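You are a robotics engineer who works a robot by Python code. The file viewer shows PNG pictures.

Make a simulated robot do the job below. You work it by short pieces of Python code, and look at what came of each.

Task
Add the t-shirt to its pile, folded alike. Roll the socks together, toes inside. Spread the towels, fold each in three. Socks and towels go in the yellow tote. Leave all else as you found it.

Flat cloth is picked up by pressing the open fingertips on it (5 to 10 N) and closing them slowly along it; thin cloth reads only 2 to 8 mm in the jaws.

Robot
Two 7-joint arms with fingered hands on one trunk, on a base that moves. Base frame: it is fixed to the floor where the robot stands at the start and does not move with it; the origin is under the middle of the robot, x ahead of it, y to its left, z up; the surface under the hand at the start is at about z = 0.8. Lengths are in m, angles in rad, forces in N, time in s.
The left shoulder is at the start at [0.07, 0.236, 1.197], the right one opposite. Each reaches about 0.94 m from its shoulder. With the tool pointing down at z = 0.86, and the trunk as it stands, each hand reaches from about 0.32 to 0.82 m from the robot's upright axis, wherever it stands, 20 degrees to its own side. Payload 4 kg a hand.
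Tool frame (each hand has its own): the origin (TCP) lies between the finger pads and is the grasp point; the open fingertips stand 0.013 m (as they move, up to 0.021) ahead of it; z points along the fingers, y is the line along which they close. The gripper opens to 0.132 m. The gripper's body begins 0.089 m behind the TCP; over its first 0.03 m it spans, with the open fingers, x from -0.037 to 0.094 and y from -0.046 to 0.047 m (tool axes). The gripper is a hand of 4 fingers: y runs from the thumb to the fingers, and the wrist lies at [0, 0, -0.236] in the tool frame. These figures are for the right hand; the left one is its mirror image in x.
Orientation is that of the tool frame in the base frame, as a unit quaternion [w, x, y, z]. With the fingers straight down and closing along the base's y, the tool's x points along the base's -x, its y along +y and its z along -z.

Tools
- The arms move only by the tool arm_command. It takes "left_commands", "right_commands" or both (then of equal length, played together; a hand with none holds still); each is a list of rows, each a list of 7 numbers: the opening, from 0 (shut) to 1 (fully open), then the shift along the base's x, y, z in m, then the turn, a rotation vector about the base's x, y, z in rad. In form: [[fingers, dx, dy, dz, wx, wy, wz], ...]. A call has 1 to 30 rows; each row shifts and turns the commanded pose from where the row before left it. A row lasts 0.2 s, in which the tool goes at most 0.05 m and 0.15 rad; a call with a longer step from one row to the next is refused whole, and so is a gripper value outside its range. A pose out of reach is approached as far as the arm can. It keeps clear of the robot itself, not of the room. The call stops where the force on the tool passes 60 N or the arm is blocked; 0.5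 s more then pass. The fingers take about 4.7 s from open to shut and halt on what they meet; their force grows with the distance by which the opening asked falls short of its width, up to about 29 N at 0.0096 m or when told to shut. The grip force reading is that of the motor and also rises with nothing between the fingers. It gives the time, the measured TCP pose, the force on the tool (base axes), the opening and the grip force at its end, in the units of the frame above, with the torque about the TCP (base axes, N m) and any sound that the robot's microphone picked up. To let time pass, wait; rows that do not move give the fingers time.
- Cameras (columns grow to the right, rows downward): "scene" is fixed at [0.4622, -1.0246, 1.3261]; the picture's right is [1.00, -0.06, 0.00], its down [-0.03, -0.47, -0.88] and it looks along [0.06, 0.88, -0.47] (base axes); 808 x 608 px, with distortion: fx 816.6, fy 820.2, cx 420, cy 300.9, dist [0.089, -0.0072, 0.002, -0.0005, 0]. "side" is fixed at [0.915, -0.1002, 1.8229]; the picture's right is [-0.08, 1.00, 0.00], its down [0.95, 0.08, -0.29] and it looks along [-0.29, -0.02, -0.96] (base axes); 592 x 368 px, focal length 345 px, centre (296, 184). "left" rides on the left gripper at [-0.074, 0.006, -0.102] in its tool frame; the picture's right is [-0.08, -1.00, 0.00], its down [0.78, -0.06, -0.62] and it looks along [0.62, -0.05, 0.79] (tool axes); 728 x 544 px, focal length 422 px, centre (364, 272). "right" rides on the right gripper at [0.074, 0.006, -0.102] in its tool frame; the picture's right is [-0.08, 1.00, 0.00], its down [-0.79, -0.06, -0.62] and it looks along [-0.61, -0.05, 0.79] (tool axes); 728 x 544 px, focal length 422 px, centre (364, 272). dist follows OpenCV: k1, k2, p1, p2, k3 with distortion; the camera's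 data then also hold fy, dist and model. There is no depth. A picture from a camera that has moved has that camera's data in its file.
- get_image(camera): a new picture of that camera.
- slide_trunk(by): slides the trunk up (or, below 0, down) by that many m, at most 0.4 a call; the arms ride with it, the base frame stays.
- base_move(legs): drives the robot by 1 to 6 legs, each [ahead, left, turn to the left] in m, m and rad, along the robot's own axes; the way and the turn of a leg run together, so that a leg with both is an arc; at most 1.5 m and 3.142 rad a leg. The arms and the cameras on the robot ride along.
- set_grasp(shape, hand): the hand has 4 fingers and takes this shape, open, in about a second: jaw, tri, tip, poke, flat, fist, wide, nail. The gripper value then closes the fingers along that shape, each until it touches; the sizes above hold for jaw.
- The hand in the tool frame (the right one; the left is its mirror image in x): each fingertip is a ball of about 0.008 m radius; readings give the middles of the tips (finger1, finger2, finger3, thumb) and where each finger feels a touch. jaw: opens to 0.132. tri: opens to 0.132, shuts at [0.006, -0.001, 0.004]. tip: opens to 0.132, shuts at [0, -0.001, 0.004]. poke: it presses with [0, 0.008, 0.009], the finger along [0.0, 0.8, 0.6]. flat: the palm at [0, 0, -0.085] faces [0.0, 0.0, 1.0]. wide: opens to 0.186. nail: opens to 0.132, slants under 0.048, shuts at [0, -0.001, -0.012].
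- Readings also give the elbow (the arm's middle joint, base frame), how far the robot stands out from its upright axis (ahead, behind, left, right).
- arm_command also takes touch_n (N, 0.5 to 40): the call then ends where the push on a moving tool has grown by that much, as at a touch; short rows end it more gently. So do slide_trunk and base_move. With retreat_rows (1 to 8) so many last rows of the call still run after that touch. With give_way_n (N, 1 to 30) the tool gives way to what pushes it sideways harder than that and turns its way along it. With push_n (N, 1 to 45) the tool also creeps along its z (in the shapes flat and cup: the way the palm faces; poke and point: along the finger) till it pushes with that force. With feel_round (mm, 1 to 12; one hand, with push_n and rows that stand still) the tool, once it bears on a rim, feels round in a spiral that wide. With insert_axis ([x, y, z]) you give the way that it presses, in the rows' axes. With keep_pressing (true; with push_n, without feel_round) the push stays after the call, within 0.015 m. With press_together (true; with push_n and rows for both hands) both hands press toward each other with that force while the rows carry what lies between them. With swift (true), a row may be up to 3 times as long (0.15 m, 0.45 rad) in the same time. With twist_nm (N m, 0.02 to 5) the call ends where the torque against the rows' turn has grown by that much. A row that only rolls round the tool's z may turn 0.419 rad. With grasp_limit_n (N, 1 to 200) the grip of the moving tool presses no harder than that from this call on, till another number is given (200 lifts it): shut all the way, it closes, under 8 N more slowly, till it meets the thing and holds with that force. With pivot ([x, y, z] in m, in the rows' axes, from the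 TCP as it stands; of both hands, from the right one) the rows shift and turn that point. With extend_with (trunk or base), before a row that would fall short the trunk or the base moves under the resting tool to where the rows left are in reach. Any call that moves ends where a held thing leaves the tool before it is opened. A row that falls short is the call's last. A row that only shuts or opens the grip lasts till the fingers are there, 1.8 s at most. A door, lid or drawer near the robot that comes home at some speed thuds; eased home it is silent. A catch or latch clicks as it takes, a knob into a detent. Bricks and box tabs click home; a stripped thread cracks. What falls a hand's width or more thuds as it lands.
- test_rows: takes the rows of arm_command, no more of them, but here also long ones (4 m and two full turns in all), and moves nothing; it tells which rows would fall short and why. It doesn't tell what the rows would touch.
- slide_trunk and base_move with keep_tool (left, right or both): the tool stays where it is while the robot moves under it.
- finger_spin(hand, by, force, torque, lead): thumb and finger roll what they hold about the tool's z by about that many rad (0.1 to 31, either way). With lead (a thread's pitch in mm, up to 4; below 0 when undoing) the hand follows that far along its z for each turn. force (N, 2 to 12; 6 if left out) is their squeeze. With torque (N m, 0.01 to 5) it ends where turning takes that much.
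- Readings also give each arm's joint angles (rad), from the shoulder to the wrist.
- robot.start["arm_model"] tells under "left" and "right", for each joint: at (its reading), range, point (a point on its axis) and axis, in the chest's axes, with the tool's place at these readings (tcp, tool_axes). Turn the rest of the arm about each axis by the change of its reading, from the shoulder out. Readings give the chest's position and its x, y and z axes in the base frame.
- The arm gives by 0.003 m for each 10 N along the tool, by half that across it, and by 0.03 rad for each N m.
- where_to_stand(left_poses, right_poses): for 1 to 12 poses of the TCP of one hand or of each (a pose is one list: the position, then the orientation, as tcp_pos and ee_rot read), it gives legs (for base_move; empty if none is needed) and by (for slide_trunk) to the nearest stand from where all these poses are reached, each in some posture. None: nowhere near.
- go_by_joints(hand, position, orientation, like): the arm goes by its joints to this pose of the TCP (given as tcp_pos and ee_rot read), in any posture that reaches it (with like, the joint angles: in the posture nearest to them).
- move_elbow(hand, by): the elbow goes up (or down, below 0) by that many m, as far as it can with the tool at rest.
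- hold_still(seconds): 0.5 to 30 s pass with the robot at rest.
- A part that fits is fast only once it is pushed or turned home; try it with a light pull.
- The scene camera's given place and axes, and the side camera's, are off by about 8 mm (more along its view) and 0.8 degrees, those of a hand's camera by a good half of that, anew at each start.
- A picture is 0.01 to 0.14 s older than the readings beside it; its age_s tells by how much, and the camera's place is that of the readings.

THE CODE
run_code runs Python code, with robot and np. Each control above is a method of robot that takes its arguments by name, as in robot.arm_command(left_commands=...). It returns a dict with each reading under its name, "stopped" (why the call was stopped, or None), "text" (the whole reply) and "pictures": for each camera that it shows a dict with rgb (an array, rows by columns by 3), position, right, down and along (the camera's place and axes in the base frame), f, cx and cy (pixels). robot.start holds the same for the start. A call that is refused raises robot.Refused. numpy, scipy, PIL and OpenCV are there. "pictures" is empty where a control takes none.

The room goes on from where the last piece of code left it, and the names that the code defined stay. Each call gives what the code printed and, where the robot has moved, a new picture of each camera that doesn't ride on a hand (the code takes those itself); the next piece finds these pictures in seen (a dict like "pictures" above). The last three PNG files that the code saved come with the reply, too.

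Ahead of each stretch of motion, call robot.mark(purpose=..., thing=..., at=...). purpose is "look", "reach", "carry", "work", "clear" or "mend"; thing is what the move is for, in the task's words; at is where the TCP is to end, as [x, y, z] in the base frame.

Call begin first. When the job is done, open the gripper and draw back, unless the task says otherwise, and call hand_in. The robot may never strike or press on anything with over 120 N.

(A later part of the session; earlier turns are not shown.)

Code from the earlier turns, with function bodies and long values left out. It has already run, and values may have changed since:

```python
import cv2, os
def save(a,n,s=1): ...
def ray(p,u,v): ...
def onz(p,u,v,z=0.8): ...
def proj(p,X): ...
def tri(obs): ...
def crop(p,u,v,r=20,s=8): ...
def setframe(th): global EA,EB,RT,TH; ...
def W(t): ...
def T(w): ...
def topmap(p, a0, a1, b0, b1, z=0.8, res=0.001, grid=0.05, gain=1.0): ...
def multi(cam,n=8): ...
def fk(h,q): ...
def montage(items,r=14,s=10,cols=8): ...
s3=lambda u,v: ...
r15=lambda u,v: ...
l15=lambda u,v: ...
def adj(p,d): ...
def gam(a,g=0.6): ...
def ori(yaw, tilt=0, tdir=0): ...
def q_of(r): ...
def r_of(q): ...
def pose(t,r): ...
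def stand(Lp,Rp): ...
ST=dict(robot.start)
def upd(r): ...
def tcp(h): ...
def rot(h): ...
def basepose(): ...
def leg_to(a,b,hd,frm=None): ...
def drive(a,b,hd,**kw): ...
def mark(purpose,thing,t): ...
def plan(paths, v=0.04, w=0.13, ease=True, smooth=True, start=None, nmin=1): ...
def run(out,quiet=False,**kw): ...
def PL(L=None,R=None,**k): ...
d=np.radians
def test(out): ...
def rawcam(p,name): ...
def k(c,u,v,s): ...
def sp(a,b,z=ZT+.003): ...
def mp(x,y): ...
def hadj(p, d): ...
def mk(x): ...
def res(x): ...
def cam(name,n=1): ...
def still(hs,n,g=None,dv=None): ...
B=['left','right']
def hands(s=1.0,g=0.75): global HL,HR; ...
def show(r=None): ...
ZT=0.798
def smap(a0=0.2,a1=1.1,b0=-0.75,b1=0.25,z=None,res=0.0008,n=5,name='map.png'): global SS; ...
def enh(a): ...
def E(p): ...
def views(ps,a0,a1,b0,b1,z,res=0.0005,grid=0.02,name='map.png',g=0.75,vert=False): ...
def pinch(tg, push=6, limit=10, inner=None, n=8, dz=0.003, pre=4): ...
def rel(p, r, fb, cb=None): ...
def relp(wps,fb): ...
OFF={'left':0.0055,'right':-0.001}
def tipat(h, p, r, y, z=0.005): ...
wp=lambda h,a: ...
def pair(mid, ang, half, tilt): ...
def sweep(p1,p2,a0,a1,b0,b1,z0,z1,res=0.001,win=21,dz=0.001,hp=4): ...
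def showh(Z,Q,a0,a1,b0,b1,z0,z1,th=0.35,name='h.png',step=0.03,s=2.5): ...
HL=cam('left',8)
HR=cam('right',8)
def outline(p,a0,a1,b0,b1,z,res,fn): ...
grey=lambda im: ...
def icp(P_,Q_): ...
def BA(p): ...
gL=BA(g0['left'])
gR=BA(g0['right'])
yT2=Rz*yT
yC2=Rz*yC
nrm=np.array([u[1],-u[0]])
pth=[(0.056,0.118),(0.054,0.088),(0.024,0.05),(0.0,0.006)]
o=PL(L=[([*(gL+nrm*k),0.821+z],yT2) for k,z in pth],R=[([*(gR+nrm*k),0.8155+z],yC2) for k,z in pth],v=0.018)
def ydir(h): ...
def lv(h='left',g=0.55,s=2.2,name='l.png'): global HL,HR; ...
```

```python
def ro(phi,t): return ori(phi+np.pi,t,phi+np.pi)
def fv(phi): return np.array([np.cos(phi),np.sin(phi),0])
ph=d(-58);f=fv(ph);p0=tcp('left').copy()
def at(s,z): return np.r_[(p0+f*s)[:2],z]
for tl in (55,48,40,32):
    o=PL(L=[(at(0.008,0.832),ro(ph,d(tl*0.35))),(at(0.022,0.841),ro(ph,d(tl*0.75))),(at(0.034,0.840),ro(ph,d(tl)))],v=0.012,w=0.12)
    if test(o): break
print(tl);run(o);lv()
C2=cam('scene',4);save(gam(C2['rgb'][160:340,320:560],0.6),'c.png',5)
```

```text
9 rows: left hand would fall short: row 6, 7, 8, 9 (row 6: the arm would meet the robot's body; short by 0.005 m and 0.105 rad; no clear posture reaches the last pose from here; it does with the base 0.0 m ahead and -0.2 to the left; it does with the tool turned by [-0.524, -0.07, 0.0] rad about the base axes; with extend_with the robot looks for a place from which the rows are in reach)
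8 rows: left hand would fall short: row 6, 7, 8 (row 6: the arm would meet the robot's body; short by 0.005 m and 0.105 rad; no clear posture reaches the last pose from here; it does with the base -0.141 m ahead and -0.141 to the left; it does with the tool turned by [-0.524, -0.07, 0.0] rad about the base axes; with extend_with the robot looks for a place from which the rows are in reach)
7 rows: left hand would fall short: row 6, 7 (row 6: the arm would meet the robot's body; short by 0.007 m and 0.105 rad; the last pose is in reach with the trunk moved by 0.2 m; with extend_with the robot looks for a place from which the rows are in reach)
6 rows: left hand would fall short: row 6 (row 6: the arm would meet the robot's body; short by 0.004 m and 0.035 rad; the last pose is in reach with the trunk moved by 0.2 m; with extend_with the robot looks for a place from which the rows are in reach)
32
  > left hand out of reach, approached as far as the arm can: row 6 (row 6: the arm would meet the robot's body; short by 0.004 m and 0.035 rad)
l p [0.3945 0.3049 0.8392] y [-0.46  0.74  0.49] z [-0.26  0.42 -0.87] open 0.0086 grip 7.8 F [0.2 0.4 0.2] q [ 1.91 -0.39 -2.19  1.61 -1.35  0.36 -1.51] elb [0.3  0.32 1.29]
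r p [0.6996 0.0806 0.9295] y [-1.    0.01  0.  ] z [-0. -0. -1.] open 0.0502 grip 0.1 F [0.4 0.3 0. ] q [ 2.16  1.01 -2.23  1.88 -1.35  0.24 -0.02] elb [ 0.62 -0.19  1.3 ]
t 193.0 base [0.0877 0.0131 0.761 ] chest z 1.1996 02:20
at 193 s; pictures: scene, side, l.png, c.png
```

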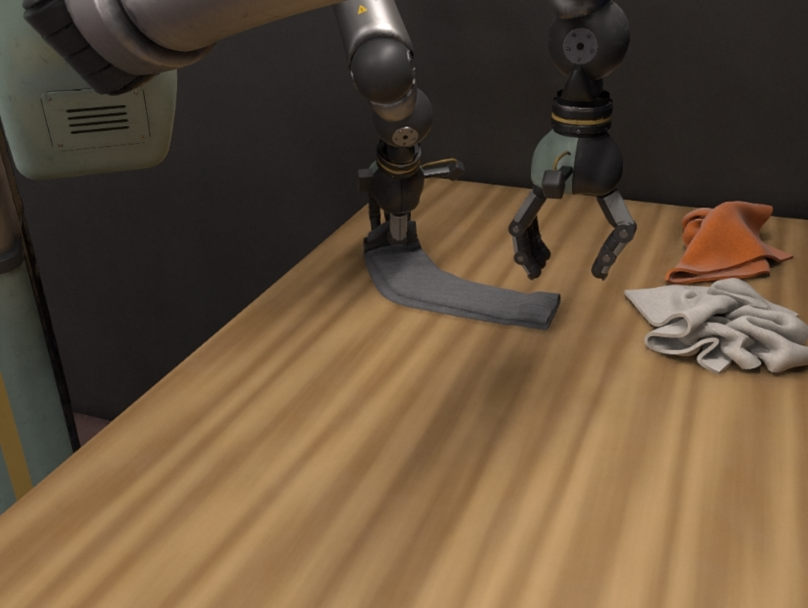

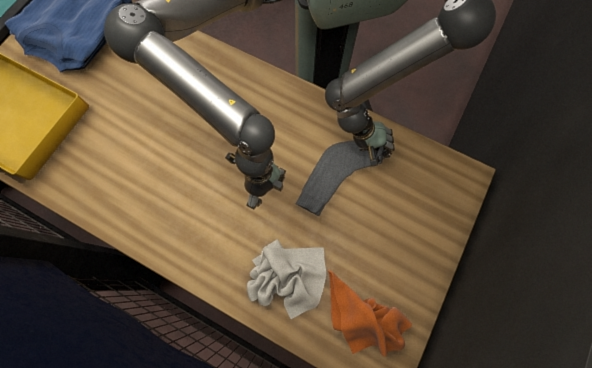

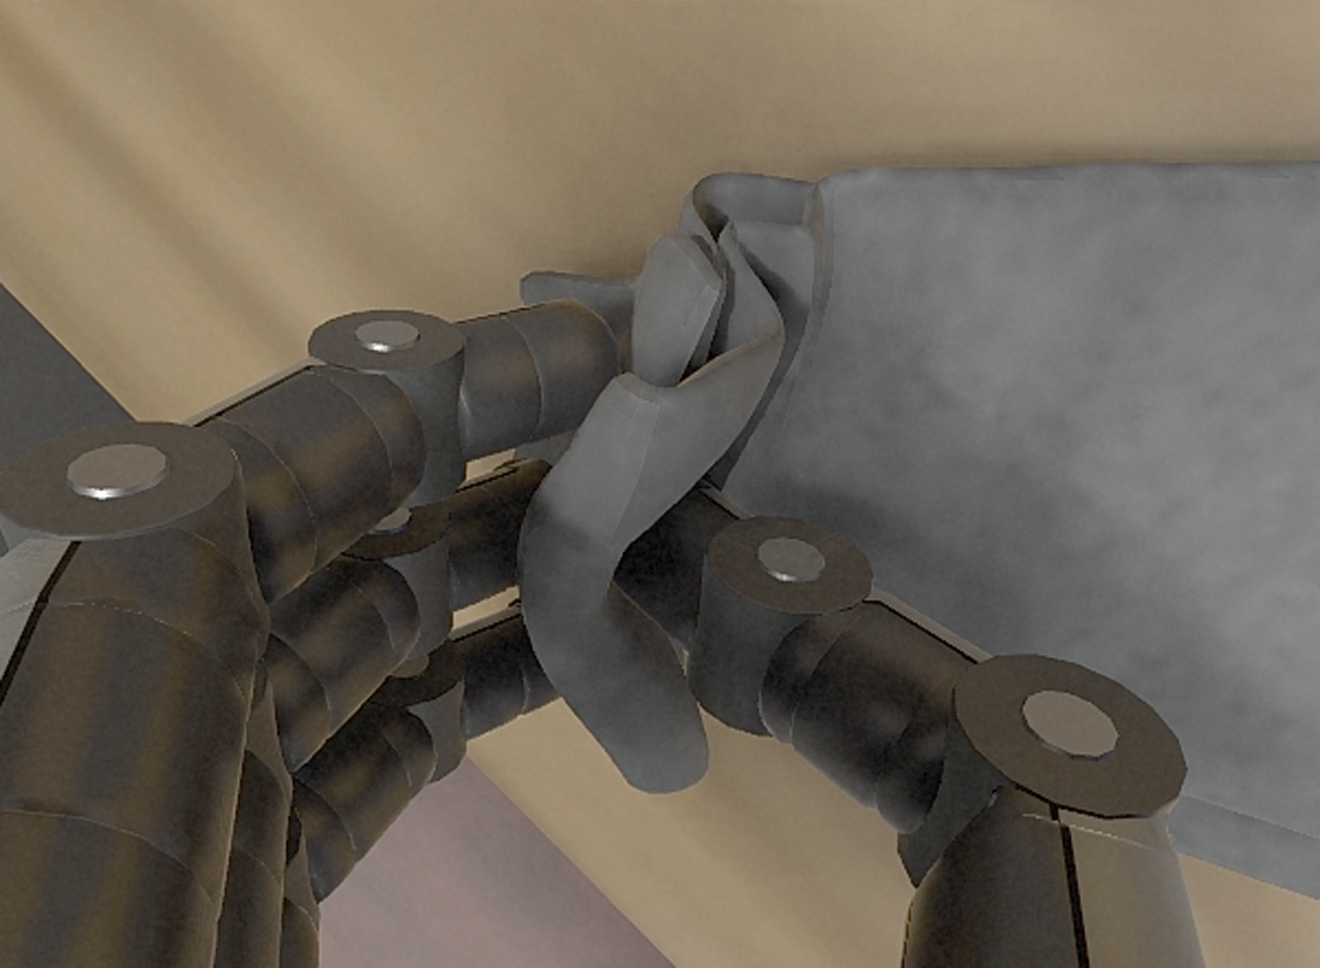

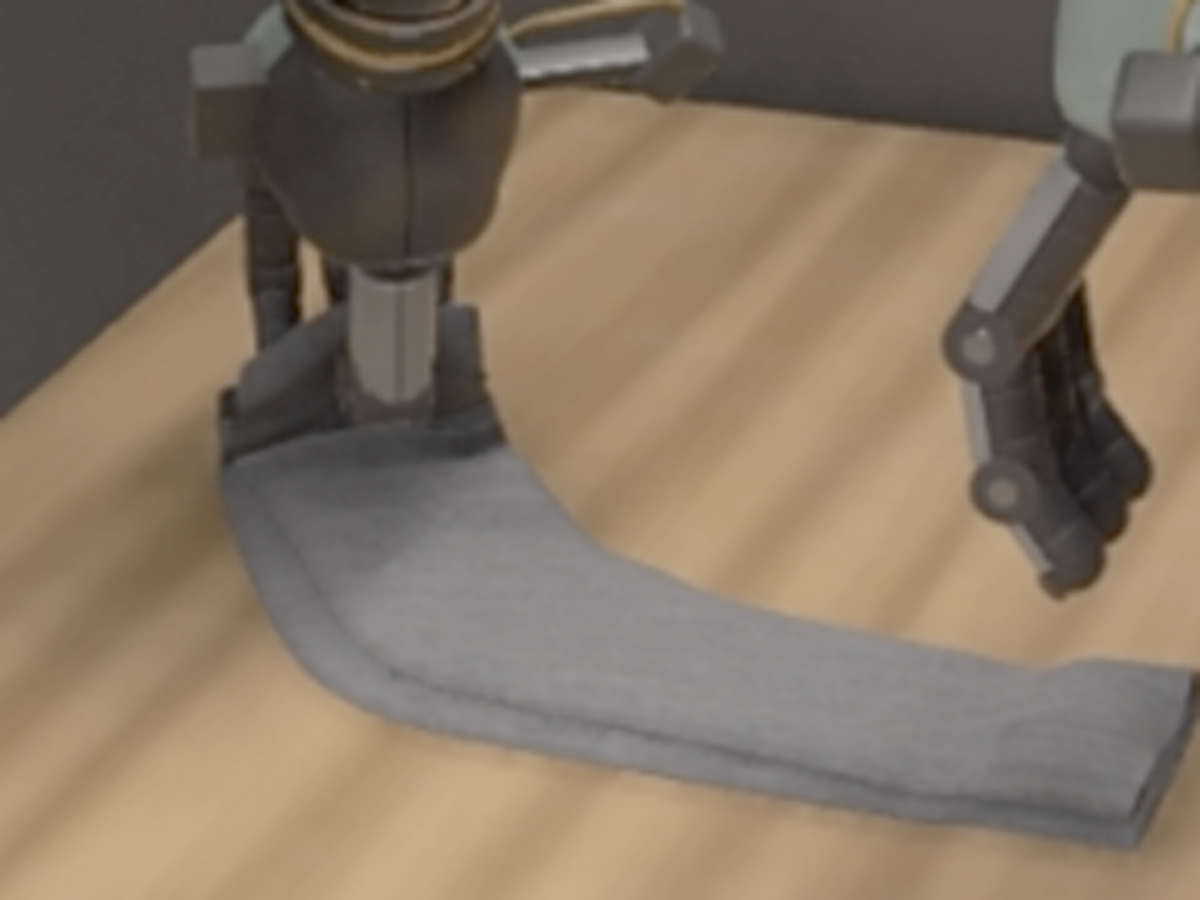

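```python
def tips(h,org,phi,Fp,Tp):
    # pose and opening from the wanted tip middles (s along phi from org, height over the table)
    Fp=np.array(Fp,float);Tp=np.array(Tp,float);D=np.linalg.norm(Fp-Tp);t=np.arctan2(Fp[1]-Tp[1],Tp[0]-Fp[0]);r=ro(phi,t)
    m=(Fp+Tp)/2;p=np.r_[(np.r_[org[:2],0]+fv(phi)*m[0])[:2],ZT+m[1]]
    return (tipat(h,p,r,-0.001,0.0045),r,D-0.018)
def tiprows(h,org,seq,dmax=0.0055,wmax=0.11,omax=0.005,sub=None):
    # seq: [(phi,F,T)] or [(phi,F,T,org)], passed through linearly in tip space from the first entry on
    poses=[]
    for A_,B_ in zip(seq[:-1],seq[1:]):
        oa=np.array(A_[3][:2]) if len(A_)>3 else np.array(org[:2]);ob=np.array(B_[3][:2]) if len(B_)>3 else np.array(org[:2])
        a=tips(h,oa,*A_[:3]);b=tips(h,ob,*B_[:3])
        n=int(np.ceil(max(np.linalg.norm(a[0]-b[0])/dmax,(b[1]*a[1].inv()).magnitude()/wmax,abs(a[2]-b[2])/omax,1)))
        for i in range(1,n+1):
            k=i/n;poses.append(tips(h,oa+(ob-oa)*k,A_[0]+(B_[0]-A_[0])*k,np.array(A_[1])*(1-k)+np.array(B_[1])*k,np.array(A_[2])*(1-k)+np.array(B_[2])*k))
    rows=[];p=tcp(h);r=rot(h)
    for P_,R_,w in poses:
        rows.append([float(np.clip(w/0.132,0,1))]+[float(v) for v in W(P_-p)]+[float(v) for v in (R_*r.inv()).as_rotvec()]);p=P_;r=R_
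    return {h:rows}
def tipnow(h,org,phi):
    ft=np.array(ST[h+'_fingertips']);out=[]
    for t in (ft[1],ft[3]):
        p=tcp(h)+RT.T@rot(h).apply(t)-[0,0,OFF[h]];out.append(((p-np.r_[org[:2],0])@fv(phi),p[2]-ZT))
    return np.round(out,4)
run(PL(L=[(at(0.007,0.826),ro(ph,d(25)))],v=0.01));print(tipnow('left',p0,ph))
Fn,Tn=tipnow('left',p0,ph)
o=tiprows('left',p0,[(ph,Fn,Tn),(ph,(-0.003,0.029),(0.042,0.016)),(ph,(0.016,0.030),(0.068,0.026)),(ph,(0.032,0.022),(0.088,0.040))])
if test(o):
    run(o);print(tipnow('left',p0,ph));lv()
    C2=cam('scene',4);save(gam(C2['rgb'][160:340,320:560],0.6),'c.png',5)
```

```text
l p [0.3831 0.3237 0.8263] y [-0.48  0.77  0.42] z [-0.22  0.35 -0.91] open 0.0086 grip 8.4 F [0.1 0.2 0.2] q [ 1.9  -0.26 -2.2   1.71 -1.27  0.28 -1.5 ] elb [0.29 0.37 1.29]
r p [0.6999 0.0798 0.929 ] y [-1.    0.01  0.  ] z [-0. -0. -1.] open 0.0502 grip 0.0 F [0.3 0.3 0.3] q [ 2.16  1.01 -2.23  1.88 -1.35  0.24 -0.02] elb [ 0.63 -0.19  1.3 ]
t 194.2 base [0.0877 0.0131 0.761 ] chest z 1.1995 02:22
[[-0.0031  0.0219]
 [ 0.0171  0.0179]]
15 rows: every row is in reach
Traceback (most recent call last):
  File "code66", line 29, in <module>
    run(o);print(tipnow('left',p0,ph));lv()
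    ~~~^^^
  File "code7", line 72, in run
    r=upd(robot.arm_command(**{h+'_commands':rows[i:i+m] for h,rows in out.items()},**kw))
          ~~~~~~~~~~~~~~~~~^^^^^^^^^^^^^^^^^^^^^^^^^^^^^^^^^^^^^^^^^^^^^^^^^^^^^^^^^^^^^^
Refused: row 1 steps farther than a row can; nothing moved
at 194 s; pictures: scene, side
```

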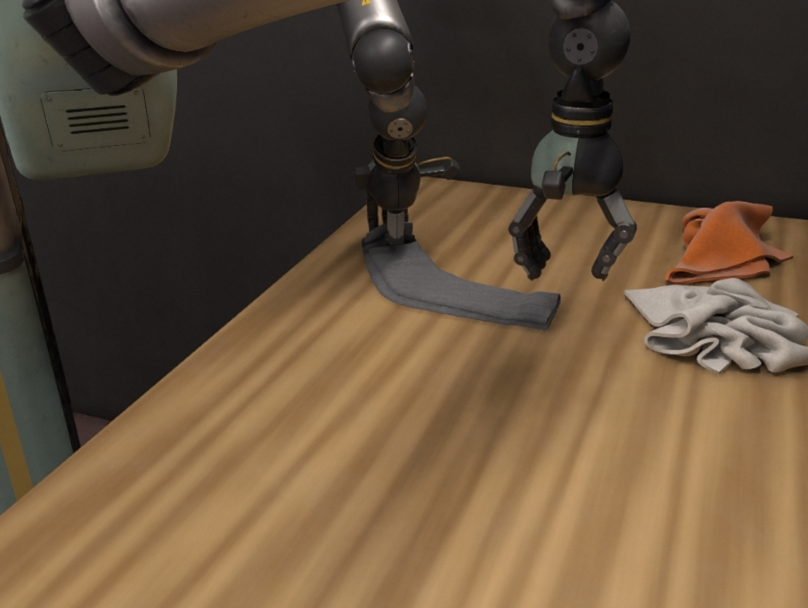

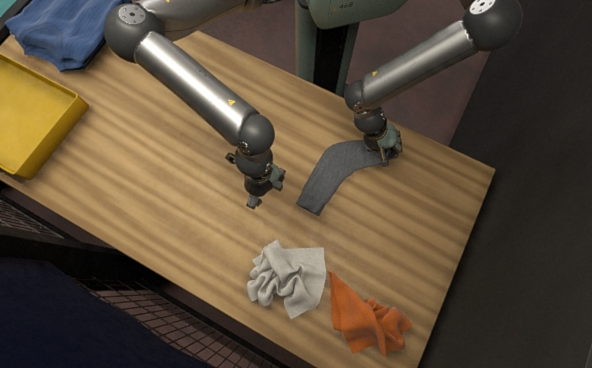

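```python
def tipnom(h,org,phi,w=None):
    w=max(ST[h+'_opening'],0.006) if w is None else w;out=[]
    for y in (w/2+0.008,-w/2-0.010):
        p=tcp(h)+RT.T@rot(h).apply([0,y,0.0045])-[0,0,OFF[h]];out.append(((p-np.r_[org[:2],0])@fv(phi),p[2]-ZT))
    return np.array(out)
lv(name='l0.png')
Fn,Tn=tipnom('left',p0,ph);print(Fn,Tn)
o=tiprows('left',p0,[(ph,Fn,Tn),(ph,(-0.004,0.030),(0.042,0.016)),(ph,(0.016,0.030),(0.068,0.026)),(ph,(0.032,0.022),(0.088,0.040))])
if test(o):
    run(o);print(tipnow('left',p0,ph));lv()
    C2=cam('scene',4);save(gam(C2['rgb'][160:340,320:560],0.6),'c.png',5)
```

```text
[-0.005   0.0238] [0.0192 0.0127]
14 rows: every row is in reach
l p [0.4087 0.282  0.8388] y [-0.5   0.81 -0.3 ] z [ 0.16 -0.25 -0.95] open 0.0403 grip 0.1 F [-0.2 -0.4  0. ] q [ 1.81  0.33 -2.06  1.99 -0.8   0.08 -1.7 ] elb [0.16 0.52 1.27]
r p [0.6992 0.0803 0.9294] y [-1.    0.01  0.  ] z [-0. -0. -1.] open 0.0502 grip 0.0 F [0.6 0.1 0.2] q [ 2.16  1.01 -2.23  1.87 -1.35  0.24 -0.02] elb [ 0.63 -0.19  1.3 ]
t 197.4 base [0.0877 0.0131 0.761 ] chest z 1.1993 02:22
[[0.0319 0.0224]
 [0.0858 0.041 ]]
at 197 s; pictures: scene, side, l0.png, l.png, c.png
```

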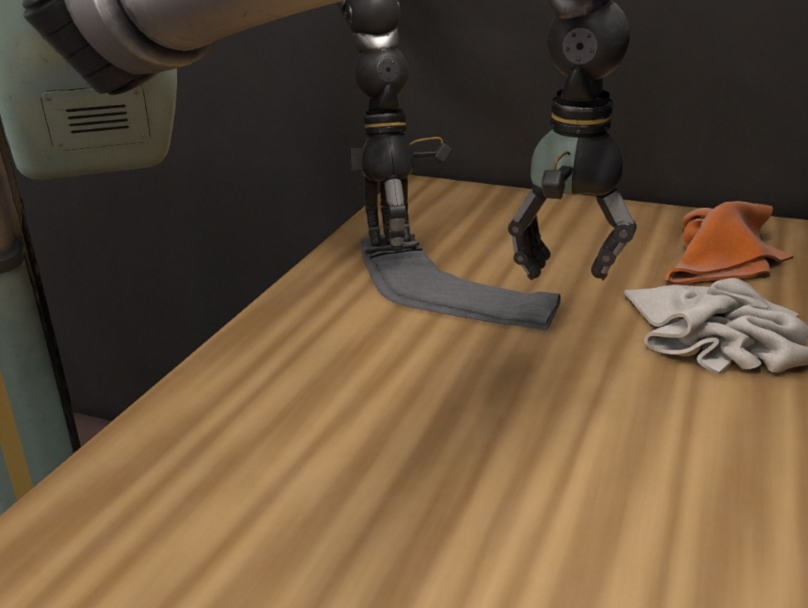

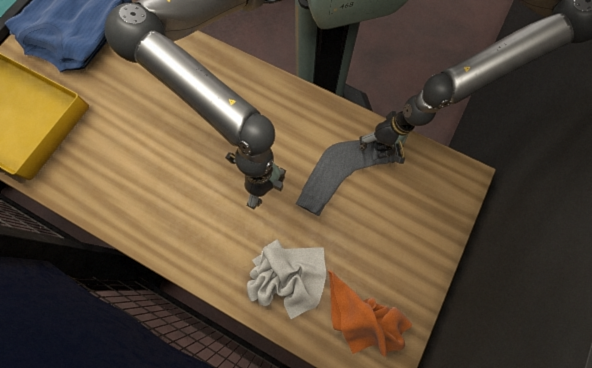

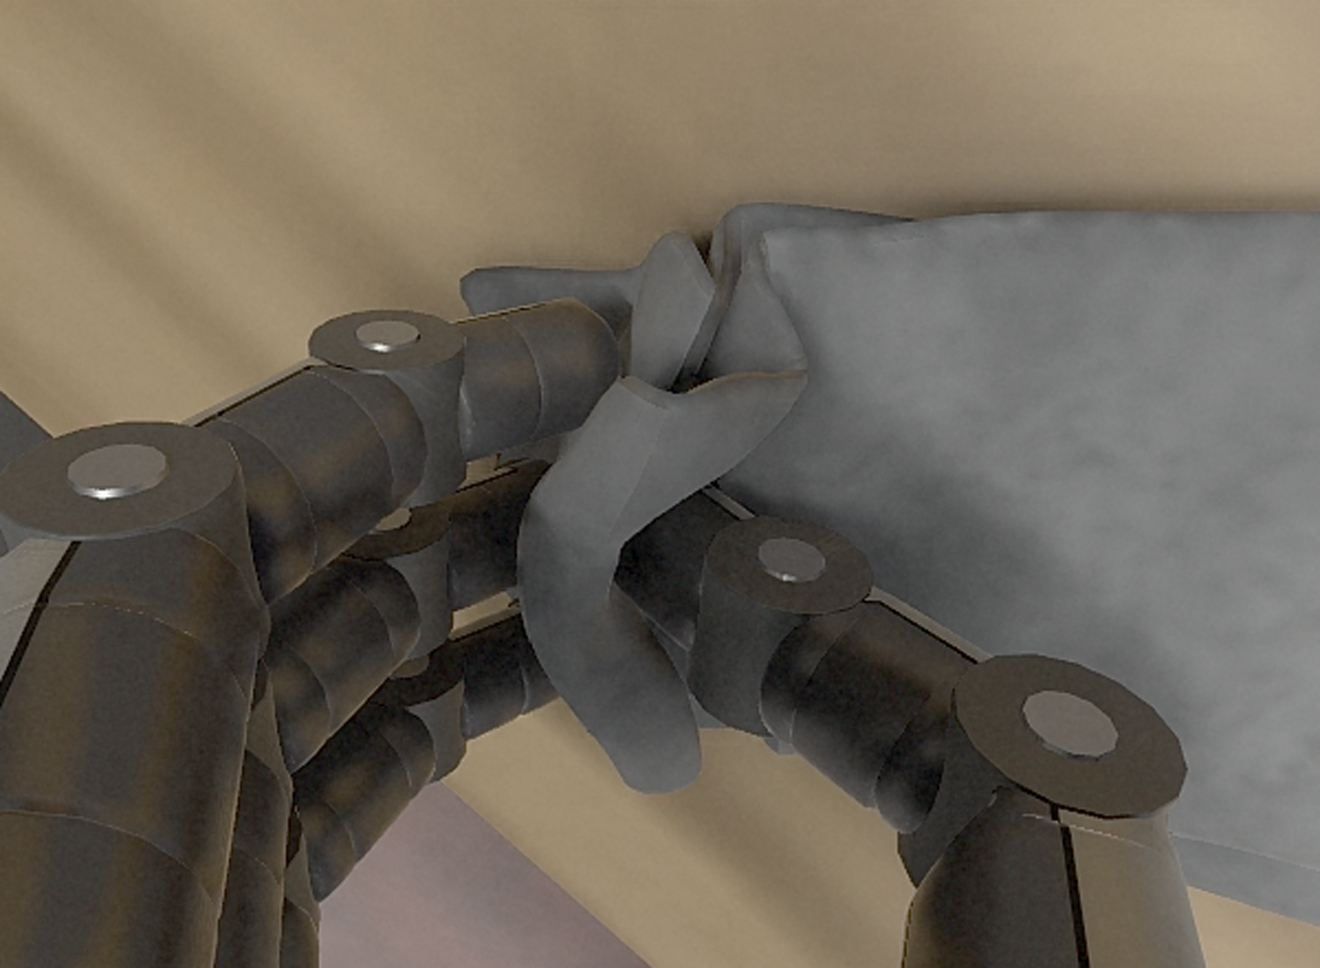

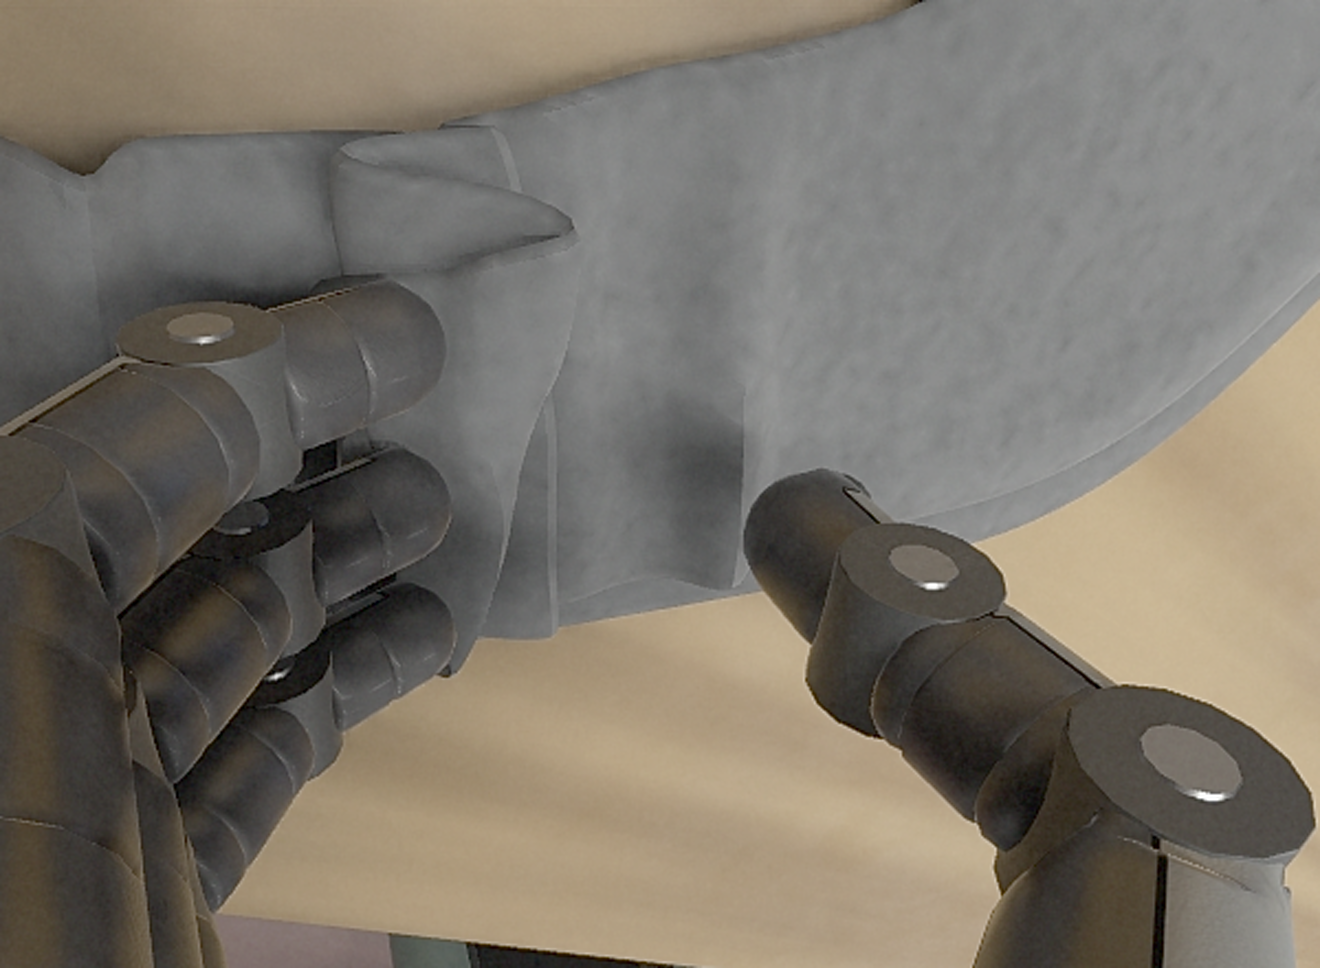

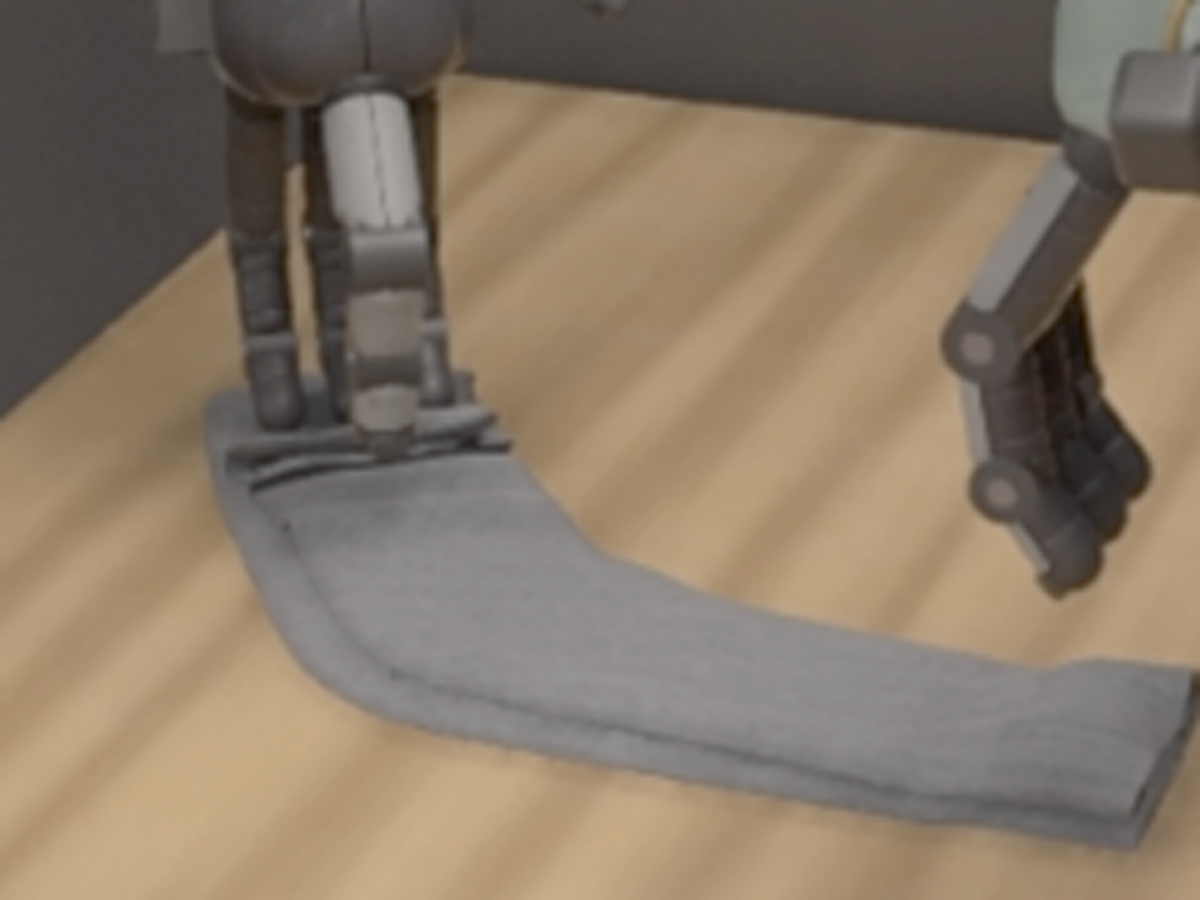

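```python
import inspect
hands(1.0)
smap(0.27,0.75,0.05,0.5)
```

```text
at 197 s; pictures: hands.png, map.png
```

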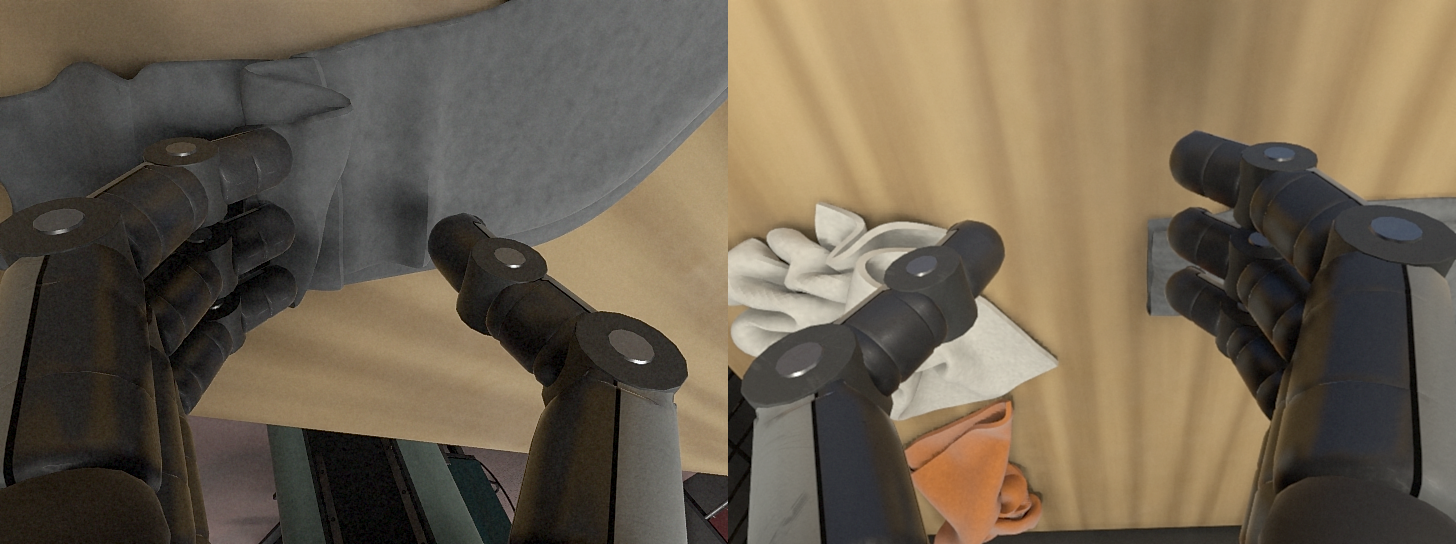

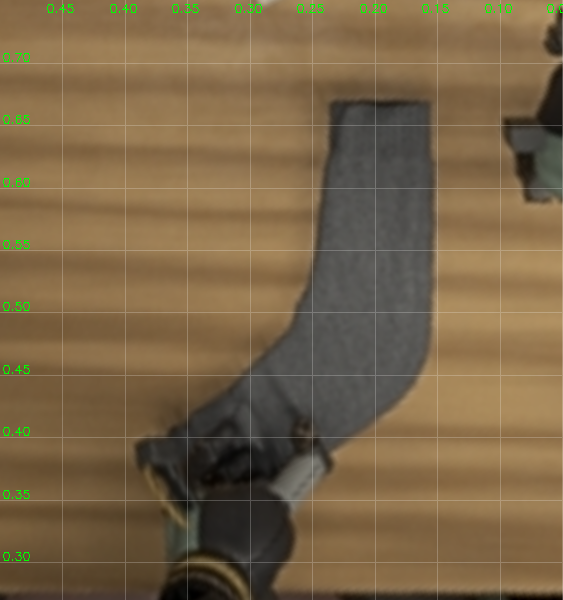

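```python
p=cam('left',6);HL=p
save(gam(p['rgb'][0:340,0:560],0.5),'l.png',2.5)
pc=cam('scene',6)
u,v=proj(pc,np.array([0.42,0.27,ZT]))[:2] if False else (None,None)
save(gam(pc['rgb'],0.8),'sc.png',1.6)
print(tcp('left'),tcp('right'),basepose(),p0,f,ph)
print(tipnow('left',p0,ph))
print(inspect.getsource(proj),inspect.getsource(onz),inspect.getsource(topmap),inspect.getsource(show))
```

```text
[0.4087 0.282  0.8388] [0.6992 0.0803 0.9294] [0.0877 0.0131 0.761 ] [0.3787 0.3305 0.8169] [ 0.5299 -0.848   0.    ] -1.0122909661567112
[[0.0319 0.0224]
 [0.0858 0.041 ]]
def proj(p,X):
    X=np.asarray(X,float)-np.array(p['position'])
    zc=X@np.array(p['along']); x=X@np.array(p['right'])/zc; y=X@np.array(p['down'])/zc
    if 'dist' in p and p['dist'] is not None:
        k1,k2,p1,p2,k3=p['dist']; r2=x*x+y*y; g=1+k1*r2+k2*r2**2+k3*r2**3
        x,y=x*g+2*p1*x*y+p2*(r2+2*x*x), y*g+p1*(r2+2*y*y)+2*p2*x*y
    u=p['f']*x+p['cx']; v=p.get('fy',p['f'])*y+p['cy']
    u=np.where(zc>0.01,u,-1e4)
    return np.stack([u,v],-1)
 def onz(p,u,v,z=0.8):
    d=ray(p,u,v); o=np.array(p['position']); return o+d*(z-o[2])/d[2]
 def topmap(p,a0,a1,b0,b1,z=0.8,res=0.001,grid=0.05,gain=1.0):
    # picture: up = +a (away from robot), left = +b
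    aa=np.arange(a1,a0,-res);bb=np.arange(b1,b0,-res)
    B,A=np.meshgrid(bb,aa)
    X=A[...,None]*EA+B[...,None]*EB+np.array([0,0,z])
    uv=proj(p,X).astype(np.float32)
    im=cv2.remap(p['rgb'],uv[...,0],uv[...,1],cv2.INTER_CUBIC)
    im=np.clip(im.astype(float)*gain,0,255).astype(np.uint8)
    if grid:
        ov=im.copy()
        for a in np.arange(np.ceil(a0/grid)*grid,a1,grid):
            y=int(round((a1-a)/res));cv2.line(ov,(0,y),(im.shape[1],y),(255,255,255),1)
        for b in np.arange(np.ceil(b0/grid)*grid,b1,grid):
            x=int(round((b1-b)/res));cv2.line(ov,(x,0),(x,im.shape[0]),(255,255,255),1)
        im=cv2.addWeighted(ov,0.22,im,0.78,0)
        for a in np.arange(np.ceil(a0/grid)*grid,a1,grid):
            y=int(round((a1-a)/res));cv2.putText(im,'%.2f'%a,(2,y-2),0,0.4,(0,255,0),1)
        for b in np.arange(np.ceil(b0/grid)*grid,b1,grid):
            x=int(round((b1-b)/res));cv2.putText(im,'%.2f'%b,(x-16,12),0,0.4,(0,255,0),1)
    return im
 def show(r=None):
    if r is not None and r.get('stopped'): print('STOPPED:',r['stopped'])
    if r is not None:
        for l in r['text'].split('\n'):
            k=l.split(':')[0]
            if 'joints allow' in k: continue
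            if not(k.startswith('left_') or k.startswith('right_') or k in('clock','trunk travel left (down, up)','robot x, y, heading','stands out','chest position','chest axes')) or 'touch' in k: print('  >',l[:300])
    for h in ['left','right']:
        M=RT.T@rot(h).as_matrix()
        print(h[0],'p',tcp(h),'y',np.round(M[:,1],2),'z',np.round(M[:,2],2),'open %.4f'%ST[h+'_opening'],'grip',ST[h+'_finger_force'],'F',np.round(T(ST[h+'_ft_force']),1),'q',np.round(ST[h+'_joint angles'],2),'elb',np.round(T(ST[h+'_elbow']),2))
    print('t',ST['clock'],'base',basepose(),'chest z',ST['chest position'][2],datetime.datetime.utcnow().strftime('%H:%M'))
at 197 s; pictures: l.png, sc.png
```

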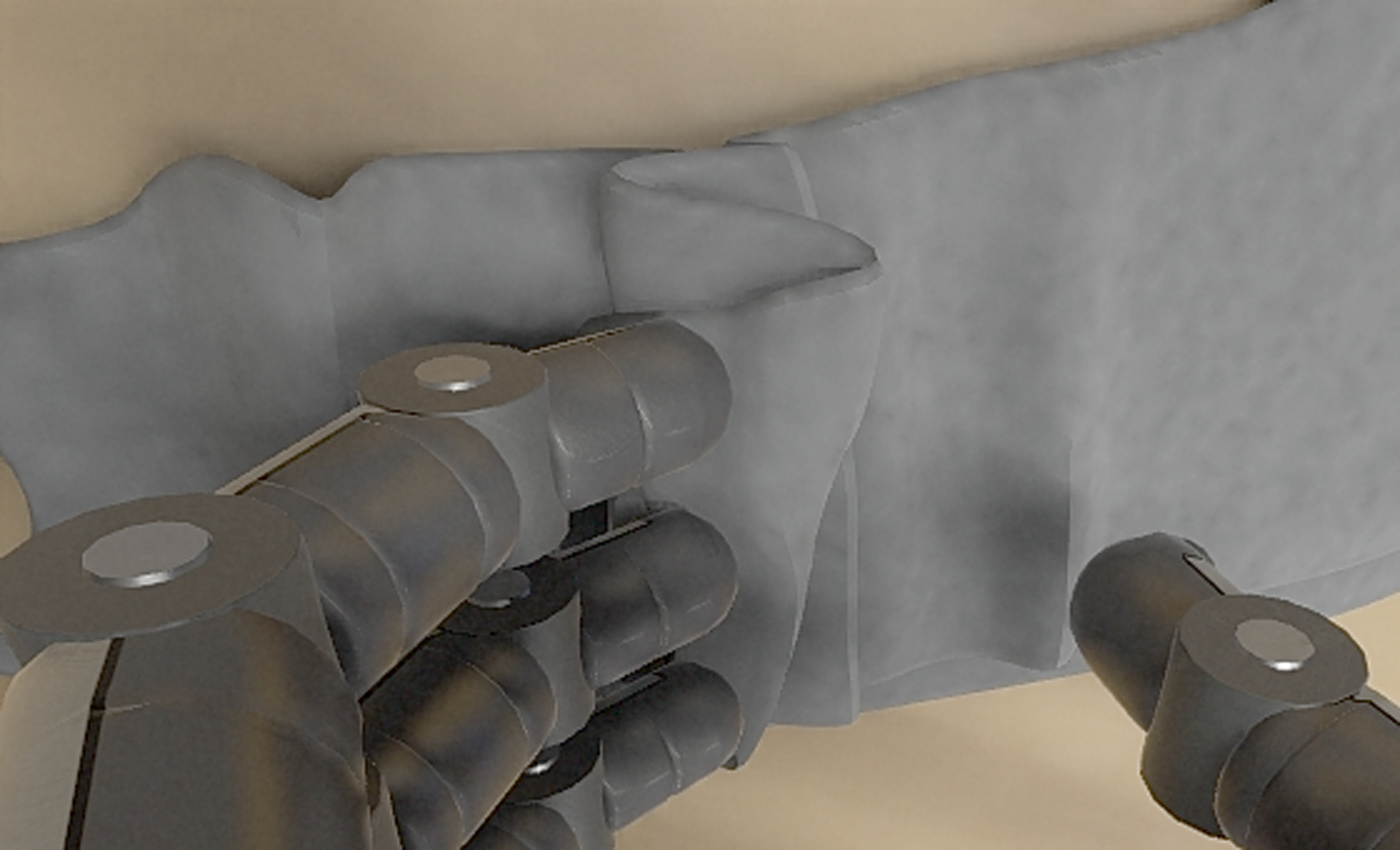

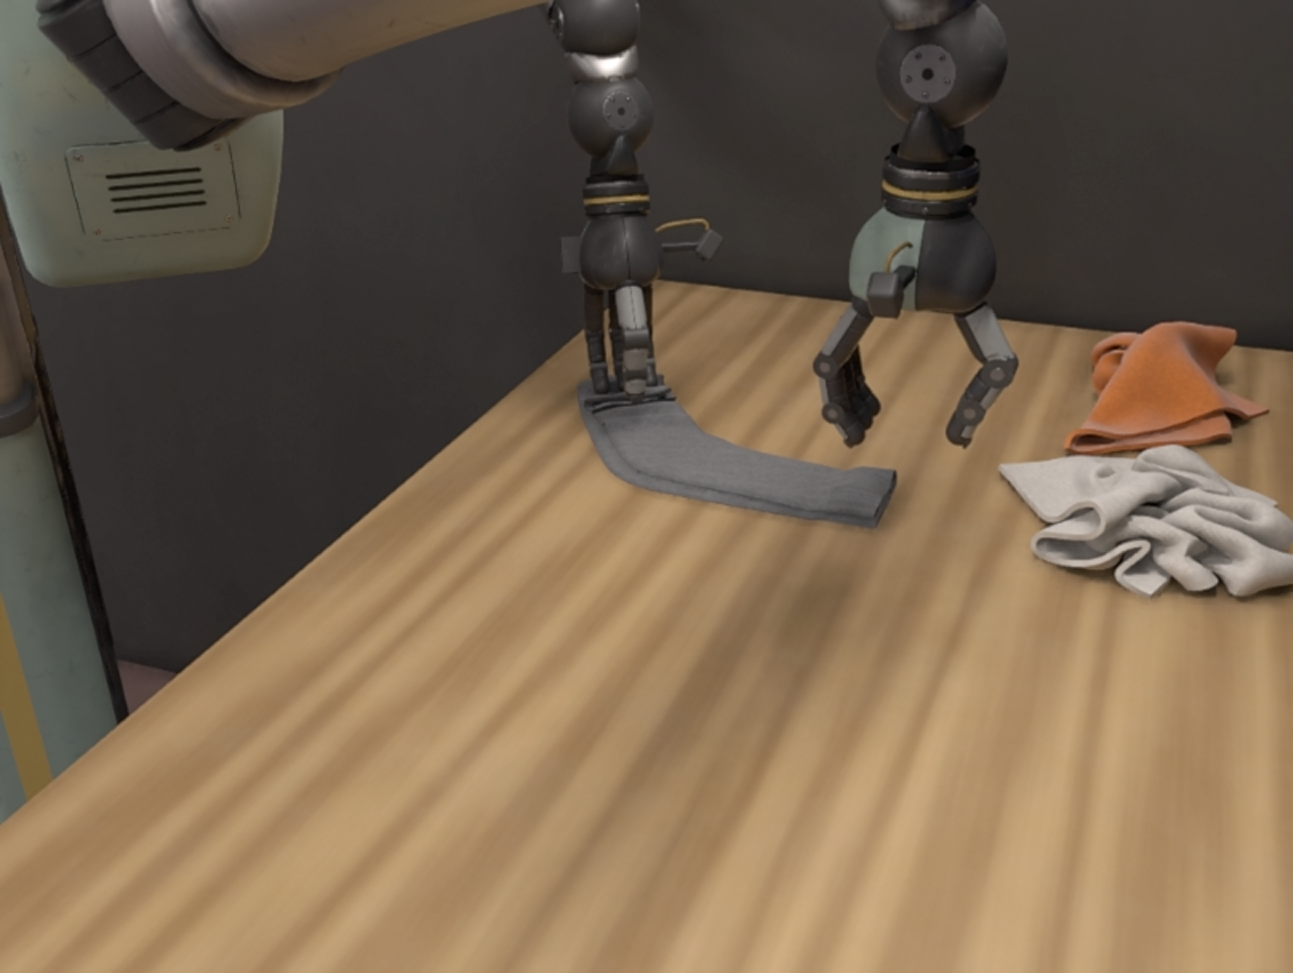

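```python
import time,copy
class Strip:
    # two strips seen from the side; x forward (toward the cuff), y up
    def __init__(s,L=0.42,ds=0.01,th=0.0035,Lb=0.022,ky=70,mt=0.3,mc=0.55,mf=1.0,fr=0.0):
        s.n=n=int(round(L/ds))+1;s.ds=ds;s.th=th;s.m=0.05*ds;s.kb=0.49*Lb**3/ds;s.ty=ky*ds;s.mt,s.mc,s.mf=mt,mc,mf;s.fr=fr
        xs=np.arange(n)*ds
        s.z=np.r_[xs+1j*th/2,xs+0.003+1j*th*1.5];s.v=np.zeros(2*n,complex)
        s.I=np.r_[np.arange(n-1),n+np.arange(n-1)];s.J=s.I+1
        s.t0=np.zeros((2,n-2));s.ang=np.zeros((2,n-2));s.df=np.zeros((2,n-2))
        s.tc=np.zeros((2*n,2*n-2));s.tt=np.zeros(2*n);s.tf=np.zeros((2,2*n-2))
        ii=np.arange(2*n)[:,None];s.ok=~(((ii//n)==(s.I[None]//n))&(ii>=s.I[None]-1)&(ii<=s.J[None]+1))
        s.H=np.array([-0.02,0.06,0.,0.05]) # x,y of mid-tip point, tilt (wrist ahead +), opening
        s.dt=2e-4;s.k=0;s.Fz=0;s.Fg=0;s.log=[]
    def digits(s,H):
        c=H[0]+1j*H[1];e=np.exp(-1j*H[2]);h=H[3]/2+0.008
        a=c+e*np.array([-h,h]);dirs=e*np.array([-np.sin(.38)+1j*np.cos(.38),np.sin(.38)+1j*np.cos(.38)])
        return a,dirs
    def step(s,H):
        dt=s.dt;z=s.z;v=s.v;n=s.n;I=s.I;J=s.J
        e=z[J]-z[I];l=np.abs(e);t=e/l;tc=t.conj()
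        fs=(2000*(l-s.ds)+0.25*((v[J]-v[I])*tc).real)*t
        t2=t.reshape(2,-1);raw=np.angle(t2[:,1:]*t2[:,:-1].conj());da=(raw-s.ang+np.pi)%(2*np.pi)-np.pi;s.ang=s.ang+da
        el=np.clip(s.ang-s.t0,-s.ty,s.ty);s.t0=s.ang-el
        s.df=np.clip(s.df+da*2,-s.fr*s.ds,s.fr*s.ds)
        M=s.kb*(el+s.df+0.004*da/dt)+0.05*(s.ang-np.clip(s.ang,-2.8,2.8))
        Mp=np.zeros((2,n));Mp[:,1:-1]=M
        fs=fs-1j*t*((Mp[:,1:]-Mp[:,:-1]).ravel())/l
        F=np.zeros(2*n,complex);F[I]+=fs;F[J]-=fs
        F+=-9.81j*s.m-3*s.m*v
        # table
        pen=s.th/2-z.imag;N=np.where(pen>0,np.maximum(0,1500*pen-0.3*v.imag),0)
        s.tt=np.clip(s.tt+500*v.real*dt,-s.mt*N,s.mt*N);F+=1j*N-np.clip(s.tt+0.1*v.real,-s.mt*N,s.mt*N)
        if s.k%25==0:
            D=z[:,None]-z[I][None];u=np.clip((D*tc[None]).real/l[None],0,1);s.P,s.Q=np.nonzero((np.abs(D-u*e[None])<s.th+0.003)&s.ok)
        P,Q=s.P,s.Q;D=z[P]-z[I[Q]];u=np.clip((D*tc[Q]).real/l[Q],0,1);D=D-u*e[Q];dd=np.abs(D)+1e-9;nn=D/dd;pen=s.th-dd
        vr=(v[P]-v[I[Q]]*(1-u)-v[J[Q]]*u)*nn.conj();N=np.where(pen>0,np.maximum(0,600*pen-0.1*vr.real),0)*s.mc
        T_=np.clip(s.tc[P,Q]+200*vr.imag*dt,-N,N);s.tc[P,Q]=T_;fc=nn*(N/s.mc-1j*np.clip(T_+0.03*vr.imag,-N,N))
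        idx=np.r_[P,I[Q],J[Q]];val=np.r_[fc,-fc*(1-u),-fc*u]
        F+=np.bincount(idx,val.real,2*n)+1j*np.bincount(idx,val.imag,2*n)
        # digits
        a,dr=s.digits(H);a0,dr0=s.digits(s.H);s.H=np.array(H)
        a=a[:,None];dr=dr[:,None]
        q=np.clip(((z[I]+e/2-a)*dr.conj()).real,0,0.055);u=np.clip(((a+q*dr-z[I])*tc).real/l,0,1);pt=z[I]+u*e
        q=np.clip(((pt-a)*dr.conj()).real,0,0.055);D=pt-a-q*dr;dd=np.abs(D)+1e-9;nn=D/dd;pen=0.008+0.04*q+s.th/2-dd
        vf=(a+q*dr-a0[:,None]-q*dr0[:,None])/dt;vr=(v[I]*(1-u)+v[J]*u-vf)*nn.conj()
        N=np.where(pen>0,np.maximum(0,1000*pen-0.15*vr.real),0)*s.mf
        s.tf=np.clip(s.tf+400*vr.imag*dt,-N,N);ff=nn*(N/s.mf-1j*np.clip(s.tf+0.05*vr.imag,-N,N))
        fsum=ff.sum(0);F[I]+=fsum*(1-u);F[J]+=fsum*u;fd=ff.sum(1)
        fz=-fd.imag.sum()+3000*np.maximum(0,0.008-a.imag).sum();fd=(fd*np.exp(1j*H[2])).real
        s.Fz+=0.05*(fz-s.Fz);s.Fg+=0.05*(min(fd[0],-fd[1])-s.Fg)
        s.v=v+F/s.m*dt;s.z=z+s.v*dt;s.k+=1
    def go(s,H1,T=0.5,push=None,grip=None,cap=1.5,inner=0):
        H0=s.H.copy();H1=np.array([H0[i] if H1[i] is None else H1[i] for i in range(4)]);N=int(T/s.dt);dH=(H1-H0)/N;off=0
        for i in range(N):
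            H=s.H+dH
            if grip is not None:
                if s.Fg>grip or H[3]<0.001: H[3]=s.H[3]
                H[0]+=inner*(s.H[3]-H[3])/2*np.cos(H[2]);H[1]-=inner*(s.H[3]-H[3])/2*np.sin(H[2])
            if push is not None: H[1]+=np.clip(s.Fz-push,-1,3)*0.06*s.dt
            elif s.Fz>cap: H[1]+=min(s.Fz-cap,3)*0.1*s.dt
            s.step(H)
        return s
    def gt(s,F_,T_,T=0.5,**k):
        F_=np.array(F_);T_=np.array(T_);m=(F_+T_)/2
        return s.go([m[0],m[1],np.arctan2(F_[1]-T_[1],T_[0]-F_[0]),np.linalg.norm(F_-T_)-0.016],T,**k)
    def snap(s,txt=''): s.log.append((s.z.copy(),s.H.copy(),txt+' %d/%d'%tuple(np.degrees(s.ang.sum(1)))));return s
    def box(s,hmin=0.011):
        zz=s.z[s.z.imag>hmin]
        return (s.z.real.min(),zz.real.max() if len(zz) else s.z.real.min(),s.z.imag.max())
def film(sims,name='sim.png',cols=7,sc=1100,Wd=220,Ht=130):
    rows=[]
    for s in sims:
        ims=[]
        for z,H,txt in s.log:
            im=np.full((Ht,Wd,3),255,np.uint8);x0=z.real.min()-0.045
            P=lambda c:(int(((c.real-x0)*sc)*8),int((Ht-6-c.imag*sc)*8))
            cv2.line(im,(0,Ht-6),(Wd,Ht-6),(0,0,0),1);cv2.line(im,(0,0),(0,Ht),(0,0,0),1)
            a,dr=s.digits(H)
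            for j in range(2): cv2.line(im,P(a[j]),P(a[j]+0.055*dr[j]),(170,170,170),int(0.016*sc),cv2.LINE_AA,3)
            for j,c in enumerate([(220,0,0),(0,0,220)]): cv2.polylines(im,[np.array([P(q) for q in z[j*s.n:(j+1)*s.n]],np.int32)],False,c,2,cv2.LINE_AA,3)
            cv2.putText(im,txt+' x%.3f'%z.real.min(),(3,12),0,0.38,(0,100,0),1);ims.append(im)
        while len(ims)%cols: ims.append(np.full((Ht,Wd,3),230,np.uint8))
        rows+=[np.hstack(ims[i:i+cols]) for i in range(0,len(ims),cols)]
    save(np.vstack(rows),name)
def toepinch(s,w=0.042):
    s.H=np.array([0.008+w/2+0.008,0.022,0,w]);s.go([None,0.016,None,None],0.1);s.go([None]*4,0.1,push=1.5);s.go([None,None,None,0.0],0.7,push=1.5,grip=2,inner=1);return s.snap('pinch')
t0=time.time();S=[]
for Lb in (0.016,0.024):
    s=toepinch(Strip(Lb=Lb));x=s.H[0]
    s.go([x+0.04,0.055,0.2,None],0.5).snap('lift');s.go([x+0.08,0.025,0.6,None],0.5).snap('down');s.go([None,None,None,0.04],0.3,inner=0).snap('open');s.go([None,0.09,None,None],0.4).go([None]*4,0.4).snap('off');S.append(s)
print(time.time()-t0);film(S)
```

```text
Traceback (most recent call last):
  File "code70", line 89, in <module>
    s=toepinch(Strip(Lb=Lb));x=s.H[0]
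  File "code70", line 86, in toepinch
    s.H=np.array([0.008+w/2+0.008,0.022,0,w]);s.go([None,0.016,None,None],0.1);s.go([None]*4,0.1,push=1.5);s.go([None,None,None,0.0],0.7,push=1.5,grip=2,inner=1);return s.snap('pinch')
                                              ~~~~^^^^^^^^^^^^^^^^^^^^^^^^^^^^
  File "code70", line 61, in go
    s.step(H)
    ~~~~~~^^^
  File "code70", line 48, in step
    fsum=ff.sum(0);F[I]+=fsum*(1-u);F[J]+=fsum*u;fd=ff.sum(1)
                   ^^^^^^^^^^^^^^^^
ValueError: non-broadcastable output operand with shape (84,) doesn't match the broadcast shape (2,84)
at 197 s; pictures: none, as the robot has not moved
```

```python
src=inspect.getsource(Strip.step)
import textwrap
src=textwrap.dedent(src).replace("fsum=ff.sum(0);F[I]+=fsum*(1-u);F[J]+=fsum*u;","F[I]+=(ff*(1-u)).sum(0);F[J]+=(ff*u).sum(0);")
STEP_SRC=src
ns={'np':np};exec(src,ns);Strip.step=ns['step']
t0=time.time();S=[]
for Lb in (0.016,0.024):
    s=toepinch(Strip(Lb=Lb));x=s.H[0]
    s.go([x+0.04,0.055,0.2,None],0.5).snap('lift');s.go([x+0.08,0.025,0.6,None],0.5).snap('down');s.go([None,None,None,0.04],0.3,inner=0).snap('open');s.go([None,0.09,None,None],0.4).go([None]*4,0.4).snap('off');S.append(s)
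print(time.time()-t0);film(S)
```

```text
7.818058252334595
at 197 s; pictures: sim.png
```

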